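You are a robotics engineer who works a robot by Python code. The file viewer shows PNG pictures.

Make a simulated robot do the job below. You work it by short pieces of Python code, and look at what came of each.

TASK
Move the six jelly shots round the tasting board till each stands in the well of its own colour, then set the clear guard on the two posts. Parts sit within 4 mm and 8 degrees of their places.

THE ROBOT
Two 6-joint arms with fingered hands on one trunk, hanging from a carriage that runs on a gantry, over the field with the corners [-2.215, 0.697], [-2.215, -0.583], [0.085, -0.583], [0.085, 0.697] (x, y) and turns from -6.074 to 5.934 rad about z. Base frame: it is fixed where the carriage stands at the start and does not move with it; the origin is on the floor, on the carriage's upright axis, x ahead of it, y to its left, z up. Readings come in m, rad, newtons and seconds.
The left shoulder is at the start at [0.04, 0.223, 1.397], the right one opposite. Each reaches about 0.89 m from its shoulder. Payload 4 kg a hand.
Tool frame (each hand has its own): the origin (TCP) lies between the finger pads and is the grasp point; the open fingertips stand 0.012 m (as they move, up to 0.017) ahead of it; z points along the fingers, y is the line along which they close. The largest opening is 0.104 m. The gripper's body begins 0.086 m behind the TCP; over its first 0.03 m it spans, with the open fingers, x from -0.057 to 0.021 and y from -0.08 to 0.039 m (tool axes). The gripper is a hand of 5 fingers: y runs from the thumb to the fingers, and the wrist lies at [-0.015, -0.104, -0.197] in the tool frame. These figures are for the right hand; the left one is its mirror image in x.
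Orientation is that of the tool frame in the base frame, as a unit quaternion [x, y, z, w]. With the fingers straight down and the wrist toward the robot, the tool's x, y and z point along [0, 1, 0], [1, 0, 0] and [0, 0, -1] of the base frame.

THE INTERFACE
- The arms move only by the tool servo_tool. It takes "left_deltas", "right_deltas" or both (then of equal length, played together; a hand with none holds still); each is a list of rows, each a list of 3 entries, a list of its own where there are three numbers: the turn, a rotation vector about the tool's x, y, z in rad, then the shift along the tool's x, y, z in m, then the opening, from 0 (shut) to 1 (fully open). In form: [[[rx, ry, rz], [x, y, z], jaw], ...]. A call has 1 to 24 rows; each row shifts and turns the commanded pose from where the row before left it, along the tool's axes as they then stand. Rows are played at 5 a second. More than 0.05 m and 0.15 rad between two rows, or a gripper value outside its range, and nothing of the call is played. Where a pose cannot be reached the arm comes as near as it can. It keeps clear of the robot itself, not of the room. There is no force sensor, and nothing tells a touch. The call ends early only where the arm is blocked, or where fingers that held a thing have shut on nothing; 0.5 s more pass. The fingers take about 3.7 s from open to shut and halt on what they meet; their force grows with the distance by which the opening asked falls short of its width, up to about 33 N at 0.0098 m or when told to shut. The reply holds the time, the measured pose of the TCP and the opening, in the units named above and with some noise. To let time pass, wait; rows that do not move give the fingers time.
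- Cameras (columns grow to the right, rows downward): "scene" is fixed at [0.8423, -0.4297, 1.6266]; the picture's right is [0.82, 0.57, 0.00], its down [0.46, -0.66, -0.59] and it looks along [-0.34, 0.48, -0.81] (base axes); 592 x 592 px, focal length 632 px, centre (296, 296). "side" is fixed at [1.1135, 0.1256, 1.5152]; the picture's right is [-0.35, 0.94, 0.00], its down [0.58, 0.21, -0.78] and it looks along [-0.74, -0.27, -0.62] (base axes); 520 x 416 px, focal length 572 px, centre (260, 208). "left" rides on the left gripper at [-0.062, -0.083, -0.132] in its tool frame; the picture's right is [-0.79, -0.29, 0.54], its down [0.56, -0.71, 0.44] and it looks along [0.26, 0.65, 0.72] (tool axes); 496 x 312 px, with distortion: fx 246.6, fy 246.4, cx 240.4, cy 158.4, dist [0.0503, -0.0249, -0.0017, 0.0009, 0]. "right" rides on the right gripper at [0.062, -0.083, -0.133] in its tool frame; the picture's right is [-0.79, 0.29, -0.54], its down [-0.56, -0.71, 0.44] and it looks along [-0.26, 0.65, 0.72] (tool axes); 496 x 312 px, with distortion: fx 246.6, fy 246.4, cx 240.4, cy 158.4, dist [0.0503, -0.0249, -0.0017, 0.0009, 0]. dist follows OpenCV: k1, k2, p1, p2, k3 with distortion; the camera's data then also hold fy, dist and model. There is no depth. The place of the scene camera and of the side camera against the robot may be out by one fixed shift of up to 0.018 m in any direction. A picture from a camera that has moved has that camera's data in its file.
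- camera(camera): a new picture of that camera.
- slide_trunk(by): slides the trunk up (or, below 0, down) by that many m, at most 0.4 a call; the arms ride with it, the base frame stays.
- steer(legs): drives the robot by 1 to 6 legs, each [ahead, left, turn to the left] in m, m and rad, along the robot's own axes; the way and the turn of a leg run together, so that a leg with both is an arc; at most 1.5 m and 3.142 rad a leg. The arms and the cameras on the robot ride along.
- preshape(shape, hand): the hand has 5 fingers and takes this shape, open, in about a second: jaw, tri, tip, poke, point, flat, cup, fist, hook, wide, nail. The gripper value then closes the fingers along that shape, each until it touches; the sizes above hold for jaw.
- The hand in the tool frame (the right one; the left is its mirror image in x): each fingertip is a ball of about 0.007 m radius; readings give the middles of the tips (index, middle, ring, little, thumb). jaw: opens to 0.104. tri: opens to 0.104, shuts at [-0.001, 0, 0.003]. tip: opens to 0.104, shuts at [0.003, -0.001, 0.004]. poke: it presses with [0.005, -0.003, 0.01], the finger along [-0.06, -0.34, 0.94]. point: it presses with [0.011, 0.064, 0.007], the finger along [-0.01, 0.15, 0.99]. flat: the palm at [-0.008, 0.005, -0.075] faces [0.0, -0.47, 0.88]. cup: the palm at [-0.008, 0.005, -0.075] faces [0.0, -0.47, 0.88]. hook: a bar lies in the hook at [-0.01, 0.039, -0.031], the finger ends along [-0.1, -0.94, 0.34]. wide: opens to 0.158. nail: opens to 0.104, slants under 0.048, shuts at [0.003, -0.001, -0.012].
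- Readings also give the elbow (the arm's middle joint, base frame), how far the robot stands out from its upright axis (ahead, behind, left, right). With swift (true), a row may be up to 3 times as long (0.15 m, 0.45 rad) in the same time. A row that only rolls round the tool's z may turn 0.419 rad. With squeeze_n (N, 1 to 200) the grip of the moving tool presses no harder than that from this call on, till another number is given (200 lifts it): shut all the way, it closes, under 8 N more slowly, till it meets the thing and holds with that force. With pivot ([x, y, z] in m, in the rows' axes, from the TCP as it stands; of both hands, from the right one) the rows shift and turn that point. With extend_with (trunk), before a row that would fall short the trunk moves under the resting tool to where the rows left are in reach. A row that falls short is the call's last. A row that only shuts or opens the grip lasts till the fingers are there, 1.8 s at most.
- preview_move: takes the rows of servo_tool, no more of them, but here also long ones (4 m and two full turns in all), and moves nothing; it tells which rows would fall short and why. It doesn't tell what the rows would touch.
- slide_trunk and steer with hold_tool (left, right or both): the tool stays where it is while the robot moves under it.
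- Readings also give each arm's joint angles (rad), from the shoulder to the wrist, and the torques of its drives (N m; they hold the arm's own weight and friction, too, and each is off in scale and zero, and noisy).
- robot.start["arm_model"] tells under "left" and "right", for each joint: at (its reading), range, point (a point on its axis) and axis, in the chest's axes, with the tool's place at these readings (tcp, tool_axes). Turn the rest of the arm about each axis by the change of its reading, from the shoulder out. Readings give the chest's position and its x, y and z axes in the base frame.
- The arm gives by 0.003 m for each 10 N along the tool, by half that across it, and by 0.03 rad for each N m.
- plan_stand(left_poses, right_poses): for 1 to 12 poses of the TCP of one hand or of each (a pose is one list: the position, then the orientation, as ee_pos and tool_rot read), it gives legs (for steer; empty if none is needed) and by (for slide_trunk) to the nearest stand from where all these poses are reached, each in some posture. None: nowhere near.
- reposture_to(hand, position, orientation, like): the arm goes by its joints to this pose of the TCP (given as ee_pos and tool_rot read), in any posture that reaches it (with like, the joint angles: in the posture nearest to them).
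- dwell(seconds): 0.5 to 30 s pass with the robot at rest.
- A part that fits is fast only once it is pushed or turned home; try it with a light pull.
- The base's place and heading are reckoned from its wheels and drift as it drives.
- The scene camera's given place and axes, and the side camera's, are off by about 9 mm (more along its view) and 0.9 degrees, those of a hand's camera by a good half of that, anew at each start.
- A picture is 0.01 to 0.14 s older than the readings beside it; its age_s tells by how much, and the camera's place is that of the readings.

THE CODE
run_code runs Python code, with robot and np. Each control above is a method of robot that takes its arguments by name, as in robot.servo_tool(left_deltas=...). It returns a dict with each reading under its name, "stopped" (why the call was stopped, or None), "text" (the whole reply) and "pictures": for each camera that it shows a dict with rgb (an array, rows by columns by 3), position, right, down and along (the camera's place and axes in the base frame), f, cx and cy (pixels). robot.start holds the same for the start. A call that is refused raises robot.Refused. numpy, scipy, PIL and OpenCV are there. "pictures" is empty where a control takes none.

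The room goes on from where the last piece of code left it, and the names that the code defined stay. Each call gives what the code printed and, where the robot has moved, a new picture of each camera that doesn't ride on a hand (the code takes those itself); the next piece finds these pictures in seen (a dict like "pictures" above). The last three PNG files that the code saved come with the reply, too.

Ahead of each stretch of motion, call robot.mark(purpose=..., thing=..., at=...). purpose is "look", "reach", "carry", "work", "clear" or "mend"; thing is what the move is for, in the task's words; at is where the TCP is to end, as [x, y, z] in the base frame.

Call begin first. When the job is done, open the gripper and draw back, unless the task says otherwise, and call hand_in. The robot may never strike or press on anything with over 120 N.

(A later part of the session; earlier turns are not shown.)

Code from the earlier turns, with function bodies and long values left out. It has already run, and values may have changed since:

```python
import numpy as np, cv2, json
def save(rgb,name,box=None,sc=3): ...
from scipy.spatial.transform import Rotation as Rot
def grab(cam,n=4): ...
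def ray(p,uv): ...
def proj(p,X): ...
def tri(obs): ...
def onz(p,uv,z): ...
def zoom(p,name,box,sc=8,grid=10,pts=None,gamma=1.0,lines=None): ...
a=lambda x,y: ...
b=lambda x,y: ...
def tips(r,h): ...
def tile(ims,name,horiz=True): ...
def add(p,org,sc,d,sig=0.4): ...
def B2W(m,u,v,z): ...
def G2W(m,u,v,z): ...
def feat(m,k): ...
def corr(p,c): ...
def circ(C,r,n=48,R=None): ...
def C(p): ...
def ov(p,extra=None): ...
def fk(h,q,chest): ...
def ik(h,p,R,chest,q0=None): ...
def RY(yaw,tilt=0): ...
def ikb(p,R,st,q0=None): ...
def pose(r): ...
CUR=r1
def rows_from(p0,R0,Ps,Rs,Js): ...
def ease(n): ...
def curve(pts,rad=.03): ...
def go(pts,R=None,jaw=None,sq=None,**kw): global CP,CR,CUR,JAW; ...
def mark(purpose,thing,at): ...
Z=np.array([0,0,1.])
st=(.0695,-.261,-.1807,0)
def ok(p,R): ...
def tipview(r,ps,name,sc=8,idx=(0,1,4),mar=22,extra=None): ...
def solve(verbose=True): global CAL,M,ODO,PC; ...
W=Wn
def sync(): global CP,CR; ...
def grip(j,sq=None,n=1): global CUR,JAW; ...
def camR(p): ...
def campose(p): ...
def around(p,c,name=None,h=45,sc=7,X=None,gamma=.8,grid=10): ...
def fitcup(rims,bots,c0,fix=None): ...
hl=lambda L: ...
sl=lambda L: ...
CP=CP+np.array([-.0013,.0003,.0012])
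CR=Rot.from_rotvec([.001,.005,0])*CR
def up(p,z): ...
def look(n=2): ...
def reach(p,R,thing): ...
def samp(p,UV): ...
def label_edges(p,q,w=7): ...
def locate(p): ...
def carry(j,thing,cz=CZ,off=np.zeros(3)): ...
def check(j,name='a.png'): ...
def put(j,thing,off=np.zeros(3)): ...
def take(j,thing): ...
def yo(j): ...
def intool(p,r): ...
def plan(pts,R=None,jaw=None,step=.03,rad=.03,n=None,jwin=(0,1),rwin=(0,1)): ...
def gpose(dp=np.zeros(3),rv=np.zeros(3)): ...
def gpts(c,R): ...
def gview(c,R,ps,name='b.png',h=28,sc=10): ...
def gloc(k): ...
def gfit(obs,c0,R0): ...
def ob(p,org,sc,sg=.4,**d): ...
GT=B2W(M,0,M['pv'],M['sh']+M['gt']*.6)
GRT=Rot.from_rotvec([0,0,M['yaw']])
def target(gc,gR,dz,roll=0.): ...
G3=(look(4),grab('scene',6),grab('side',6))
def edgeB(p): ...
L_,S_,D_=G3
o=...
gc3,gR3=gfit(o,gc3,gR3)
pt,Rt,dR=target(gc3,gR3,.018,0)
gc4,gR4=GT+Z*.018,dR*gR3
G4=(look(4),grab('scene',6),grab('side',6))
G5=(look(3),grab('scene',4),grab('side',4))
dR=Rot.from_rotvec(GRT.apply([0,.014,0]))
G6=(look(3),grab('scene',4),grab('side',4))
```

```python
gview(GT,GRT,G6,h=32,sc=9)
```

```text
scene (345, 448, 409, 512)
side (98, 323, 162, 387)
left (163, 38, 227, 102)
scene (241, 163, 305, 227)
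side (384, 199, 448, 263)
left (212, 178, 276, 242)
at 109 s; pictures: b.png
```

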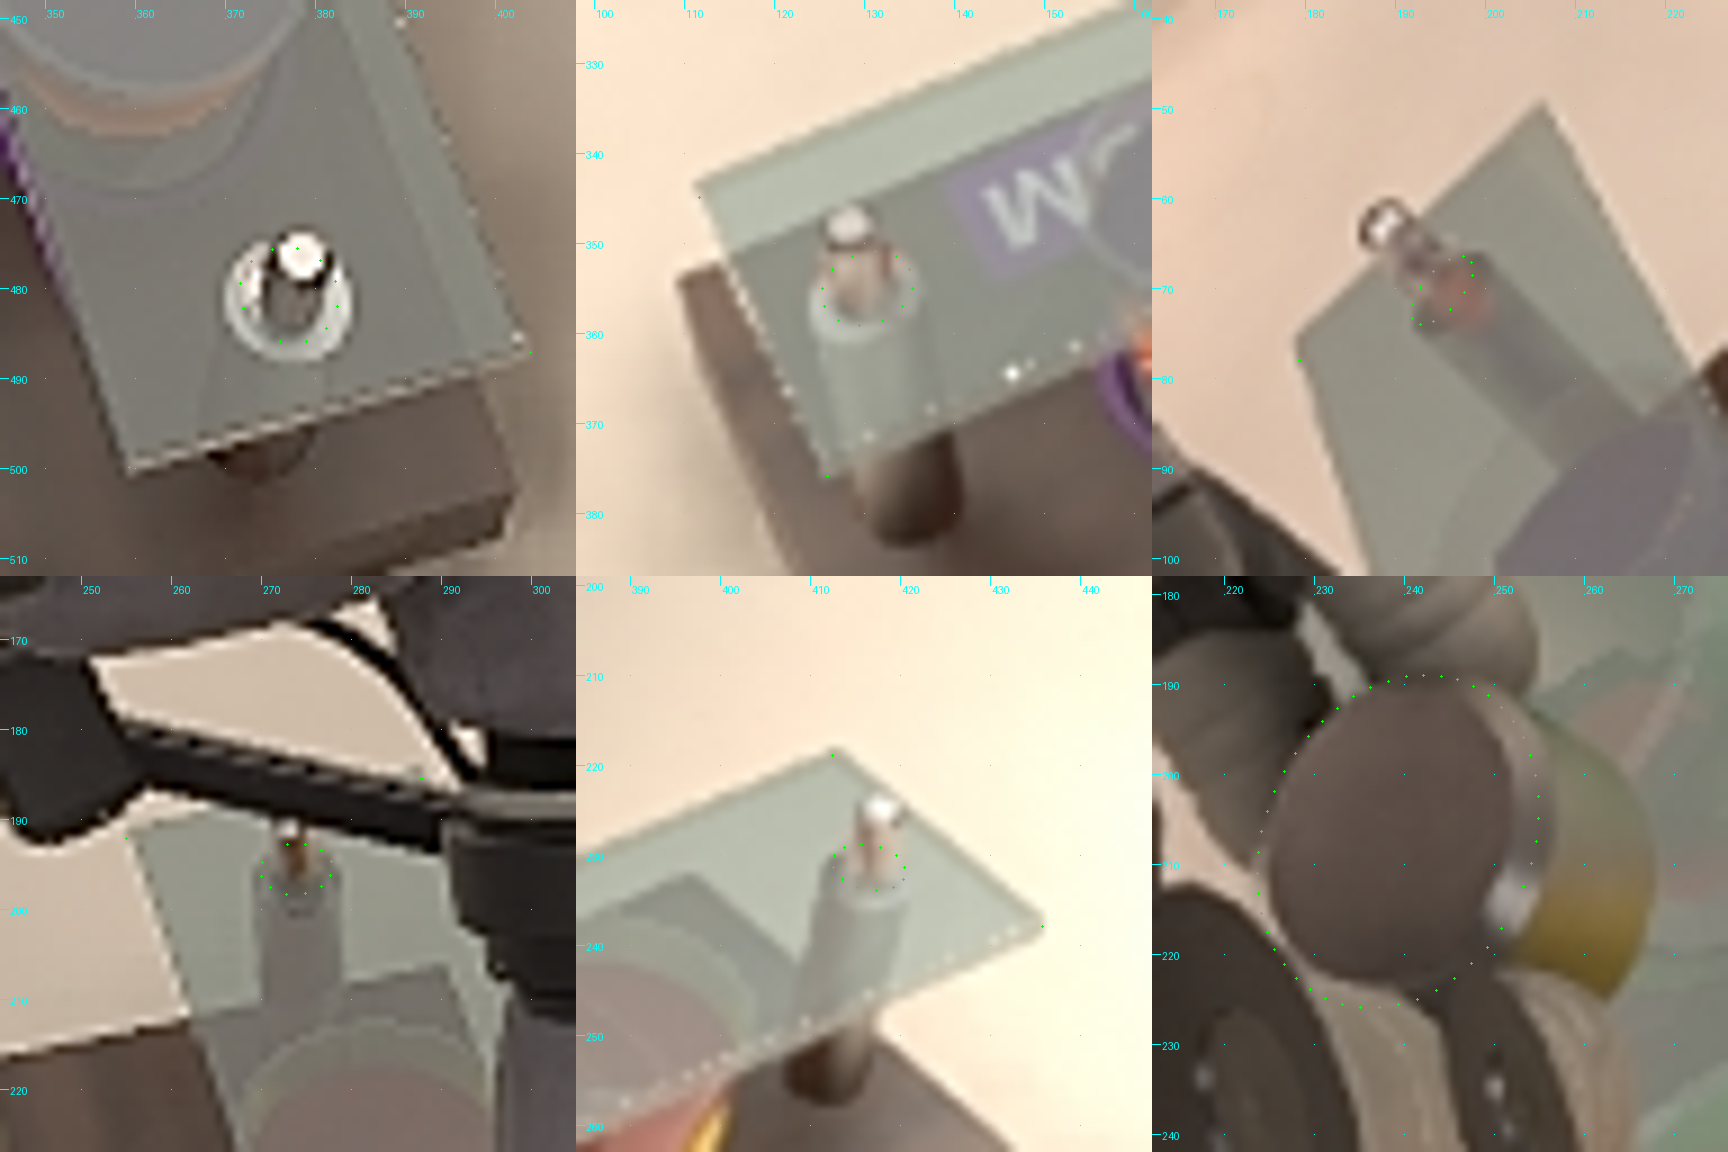

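```python
PE=np.array([.60,.10,1.12]); RE=RY(np.radians(-10)); print(ok(PE,RE))
mark('clear','clear guard',PE)
grip(.5)
go([CP+Z*.08,PE],RE,1.0,step=.035,rad=.035,jwin=(.25,.9),rwin=(.25,1))
SCf,SDf=grab('scene',6),grab('side',6)
Xf=np.vstack([circ(W[i]+Z*M['rh'],.023,24) for i in range(6)]+[gpts(GT,GRT)]+[feat(M,k)[None] for k in('TAn','TAf','TBn','TBf')])
zoom(SCf,'a.png',(225,175,420,535),4.5,grid=0,pts=proj(C(SCf),Xf),gamma=.8)
zoom(SDf,'b.png',(95,205,450,416),4.5,grid=0,pts=proj(C(SDf),Xf))
```

```text
left hand would fall short: row 1 (row 1: the arm can't take that pose from this posture; short by 0.019 m and 0.052 rad
t 110.7 pos [ 0.5862 -0.0286  0.9523] err mm [ 0.5 -1.3 -1.3] rot err [ 0.0016 -0.0052 -0.0015] gap 0.0512 [[-0.0084, 0.0324, 0.004], [0.01, 0.0327, 0.0032], [0.0003, -0.034, 0.0029]] None
Traceback (most recent call last):
  File "code43", line 5, in <module>
    go([CP+Z*.08,PE],RE,1.0,step=.035,rad=.035,jwin=(.25,.9),rwin=(.25,1))
    ~~^^^^^^^^^^^^^^^^^^^^^^^^^^^^^^^^^^^^^^^^^^^^^^^^^^^^^^^^^^^^^^^^^^^^
  File "code13", line 33, in go
    if 'every row is in reach' not in pv['text']: raise RuntimeError(pv['text'])
                                                  ^^^^^^^^^^^^^^^^^^^^^^^^^^^^^^
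RuntimeError: left hand would fall short: row 9 (row 9: the arm can't take that pose from this posture; short by 0.011 m and 0.035 rad; another posture of the arm reaches the last pose; with extend_with the robot looks for a place from which the rows are in reach)
left fingertips at the last pose, as now bent (base frame): [[0.631, 0.085, 1.116], [0.634, 0.104, 1.116], [0.598, 0.126, 1.175], [0.597, 0.143, 1.181], [0.566, 0.106, 1.116]]
at 111 s; pictures: scene, side
```

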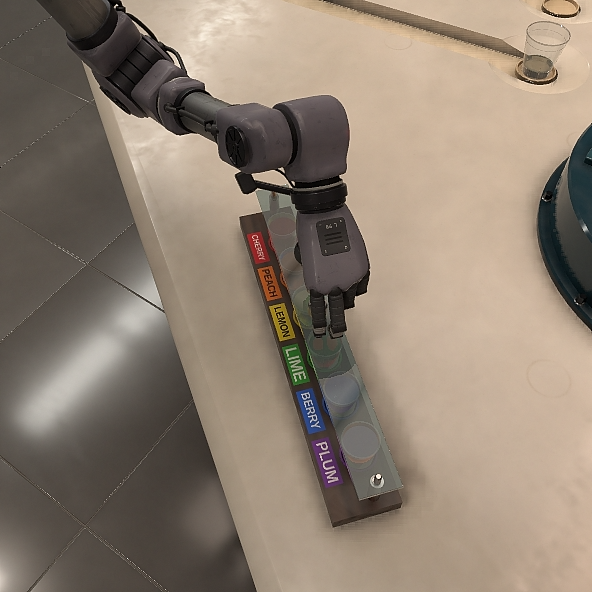

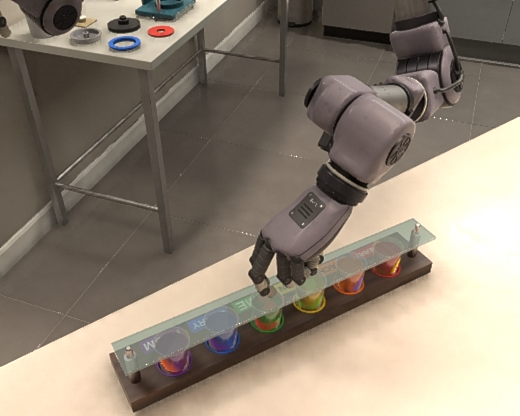

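```python
kw=dict(step=.035,rad=.035,jwin=(.3,.9),rwin=(.3,1))
for PE in(np.array([.66,.06,1.10]),np.array([.64,0.0,1.10]),up(CP,1.08)):
    rows=plan([CP+Z*.06,PE],CR,1.0,**kw)[0]; t=robot.preview_move(left_deltas=rows)['text']; print(PE,t[:100],ikb(PE,CR,st)[0])
    if 'every row is in reach' in t: break
mark('clear','clear guard',PE)
go([CP+Z*.06,PE],CR,1.0,**kw)
SCf,SDf=grab('scene',6),grab('side',6)
Xf=np.vstack([circ(W[i]+Z*M['rh'],.023,24) for i in range(6)]+[gpts(GT,GRT)]+[feat(M,k)[None] for k in('TAn','TAf','TBn','TBf')])
zoom(SCf,'a.png',(225,175,420,535),4.5,grid=0,pts=proj(C(SCf),Xf),gamma=.8)
zoom(SDf,'b.png',(95,205,450,416),4.5,grid=0,pts=proj(C(SDf),Xf))
```

```text
[0.66 0.06 1.1 ] every row is in reach
left fingertips at the last pose, as now bent (base frame): [[0.678, 0.031, 1. [ 0.3221  0.7857 -0.      1.8422  1.0651 -1.4659 -0.2969]
t 113.0 n 9 pos [0.6601 0.0589 1.0995] err mm [ 0.1 -1.1 -0.5] rot err [ 0.0016 -0.0052 -0.0015] gap 0.0967 chest 1.3979 None
at 115 s; pictures: scene, side, a.png, b.png
```

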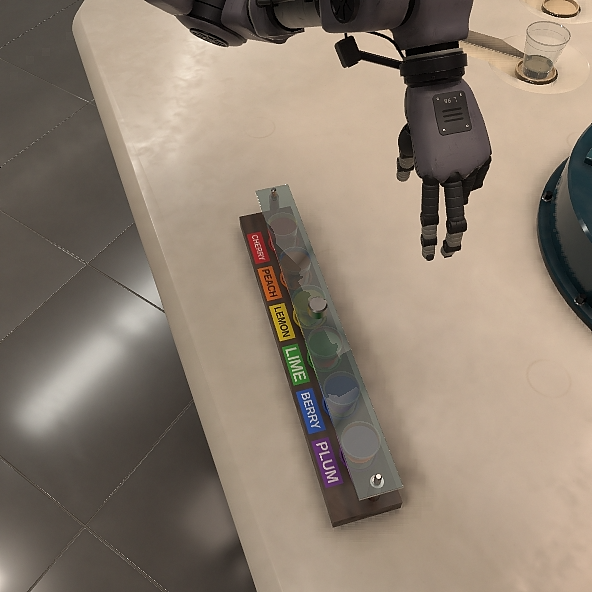

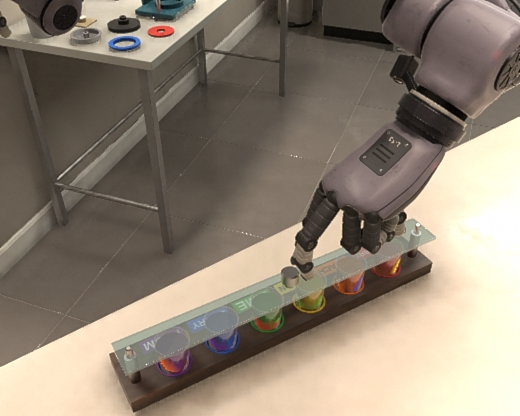

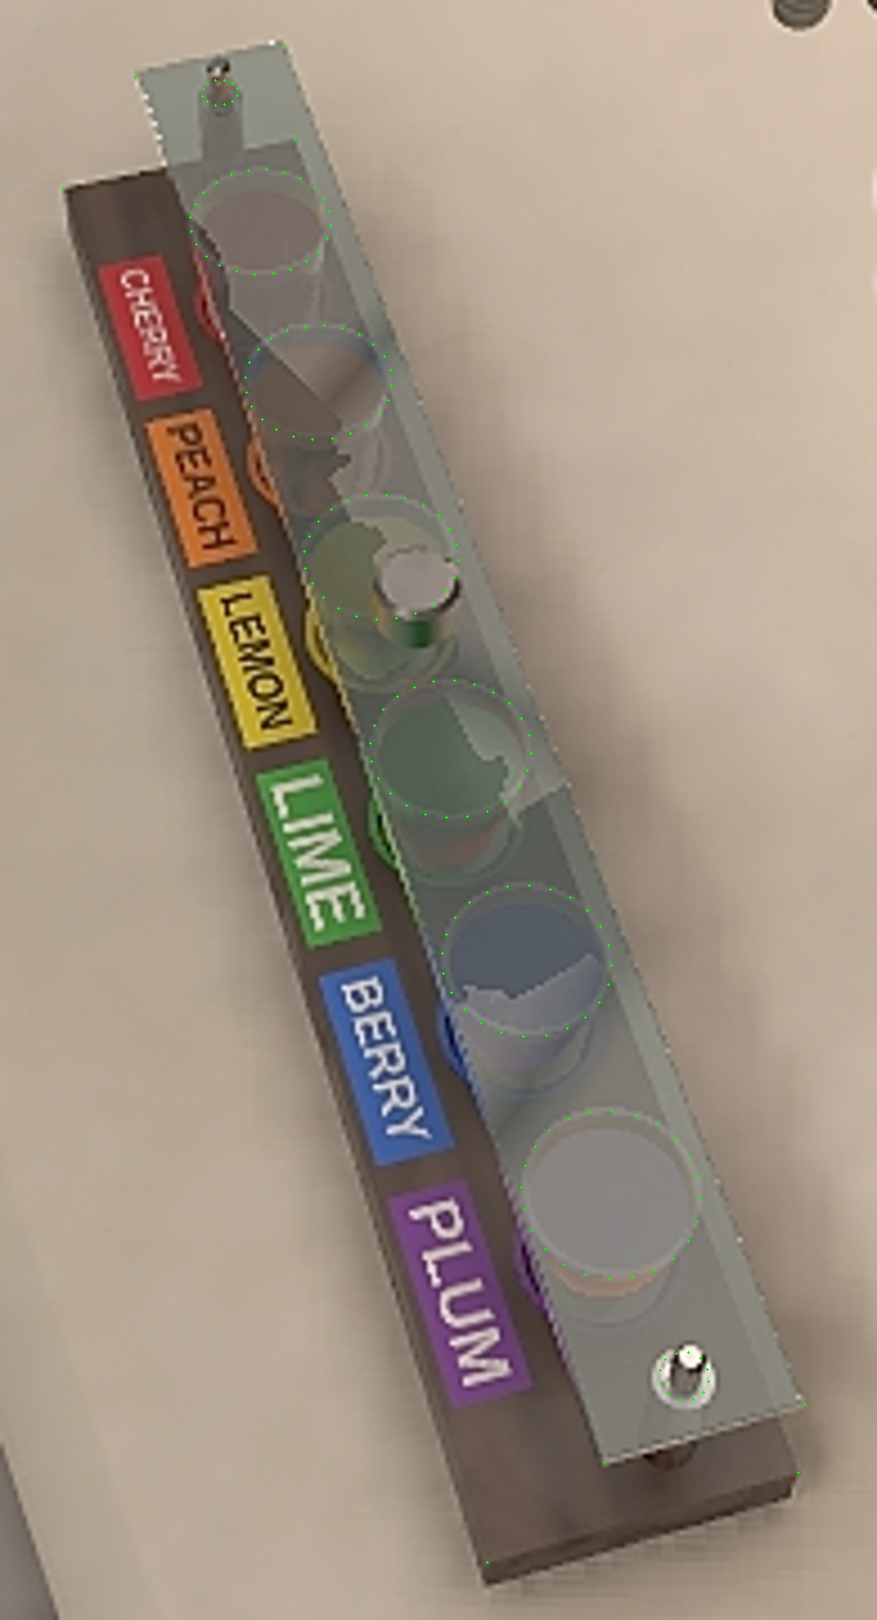

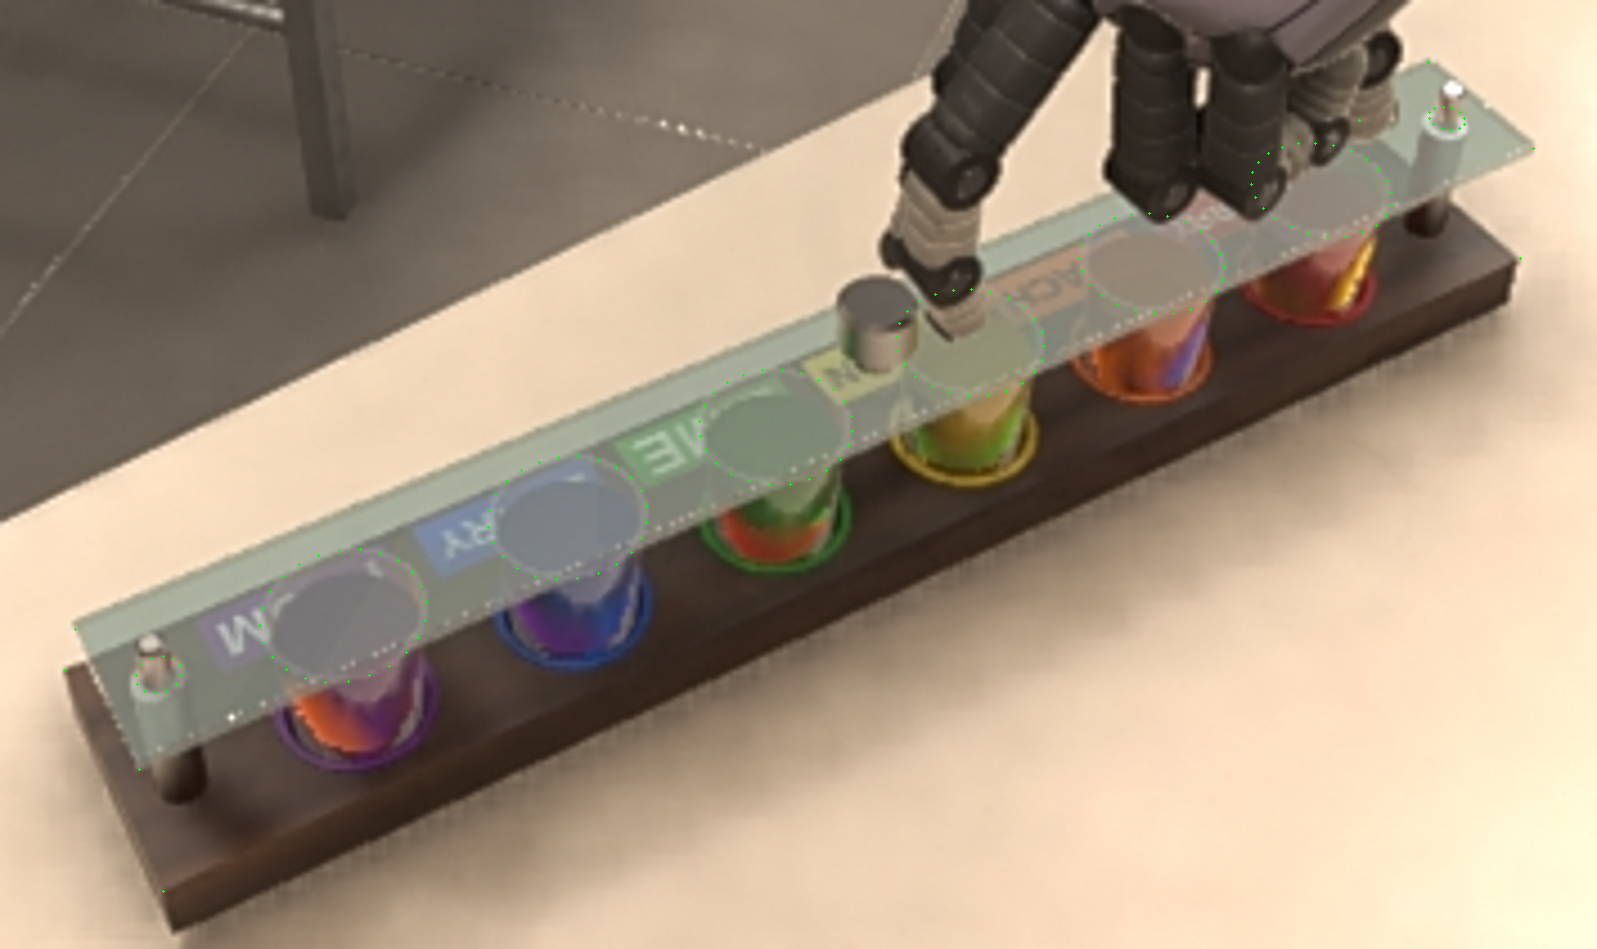

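Request:
hand_in()

```text
Handed in.
```

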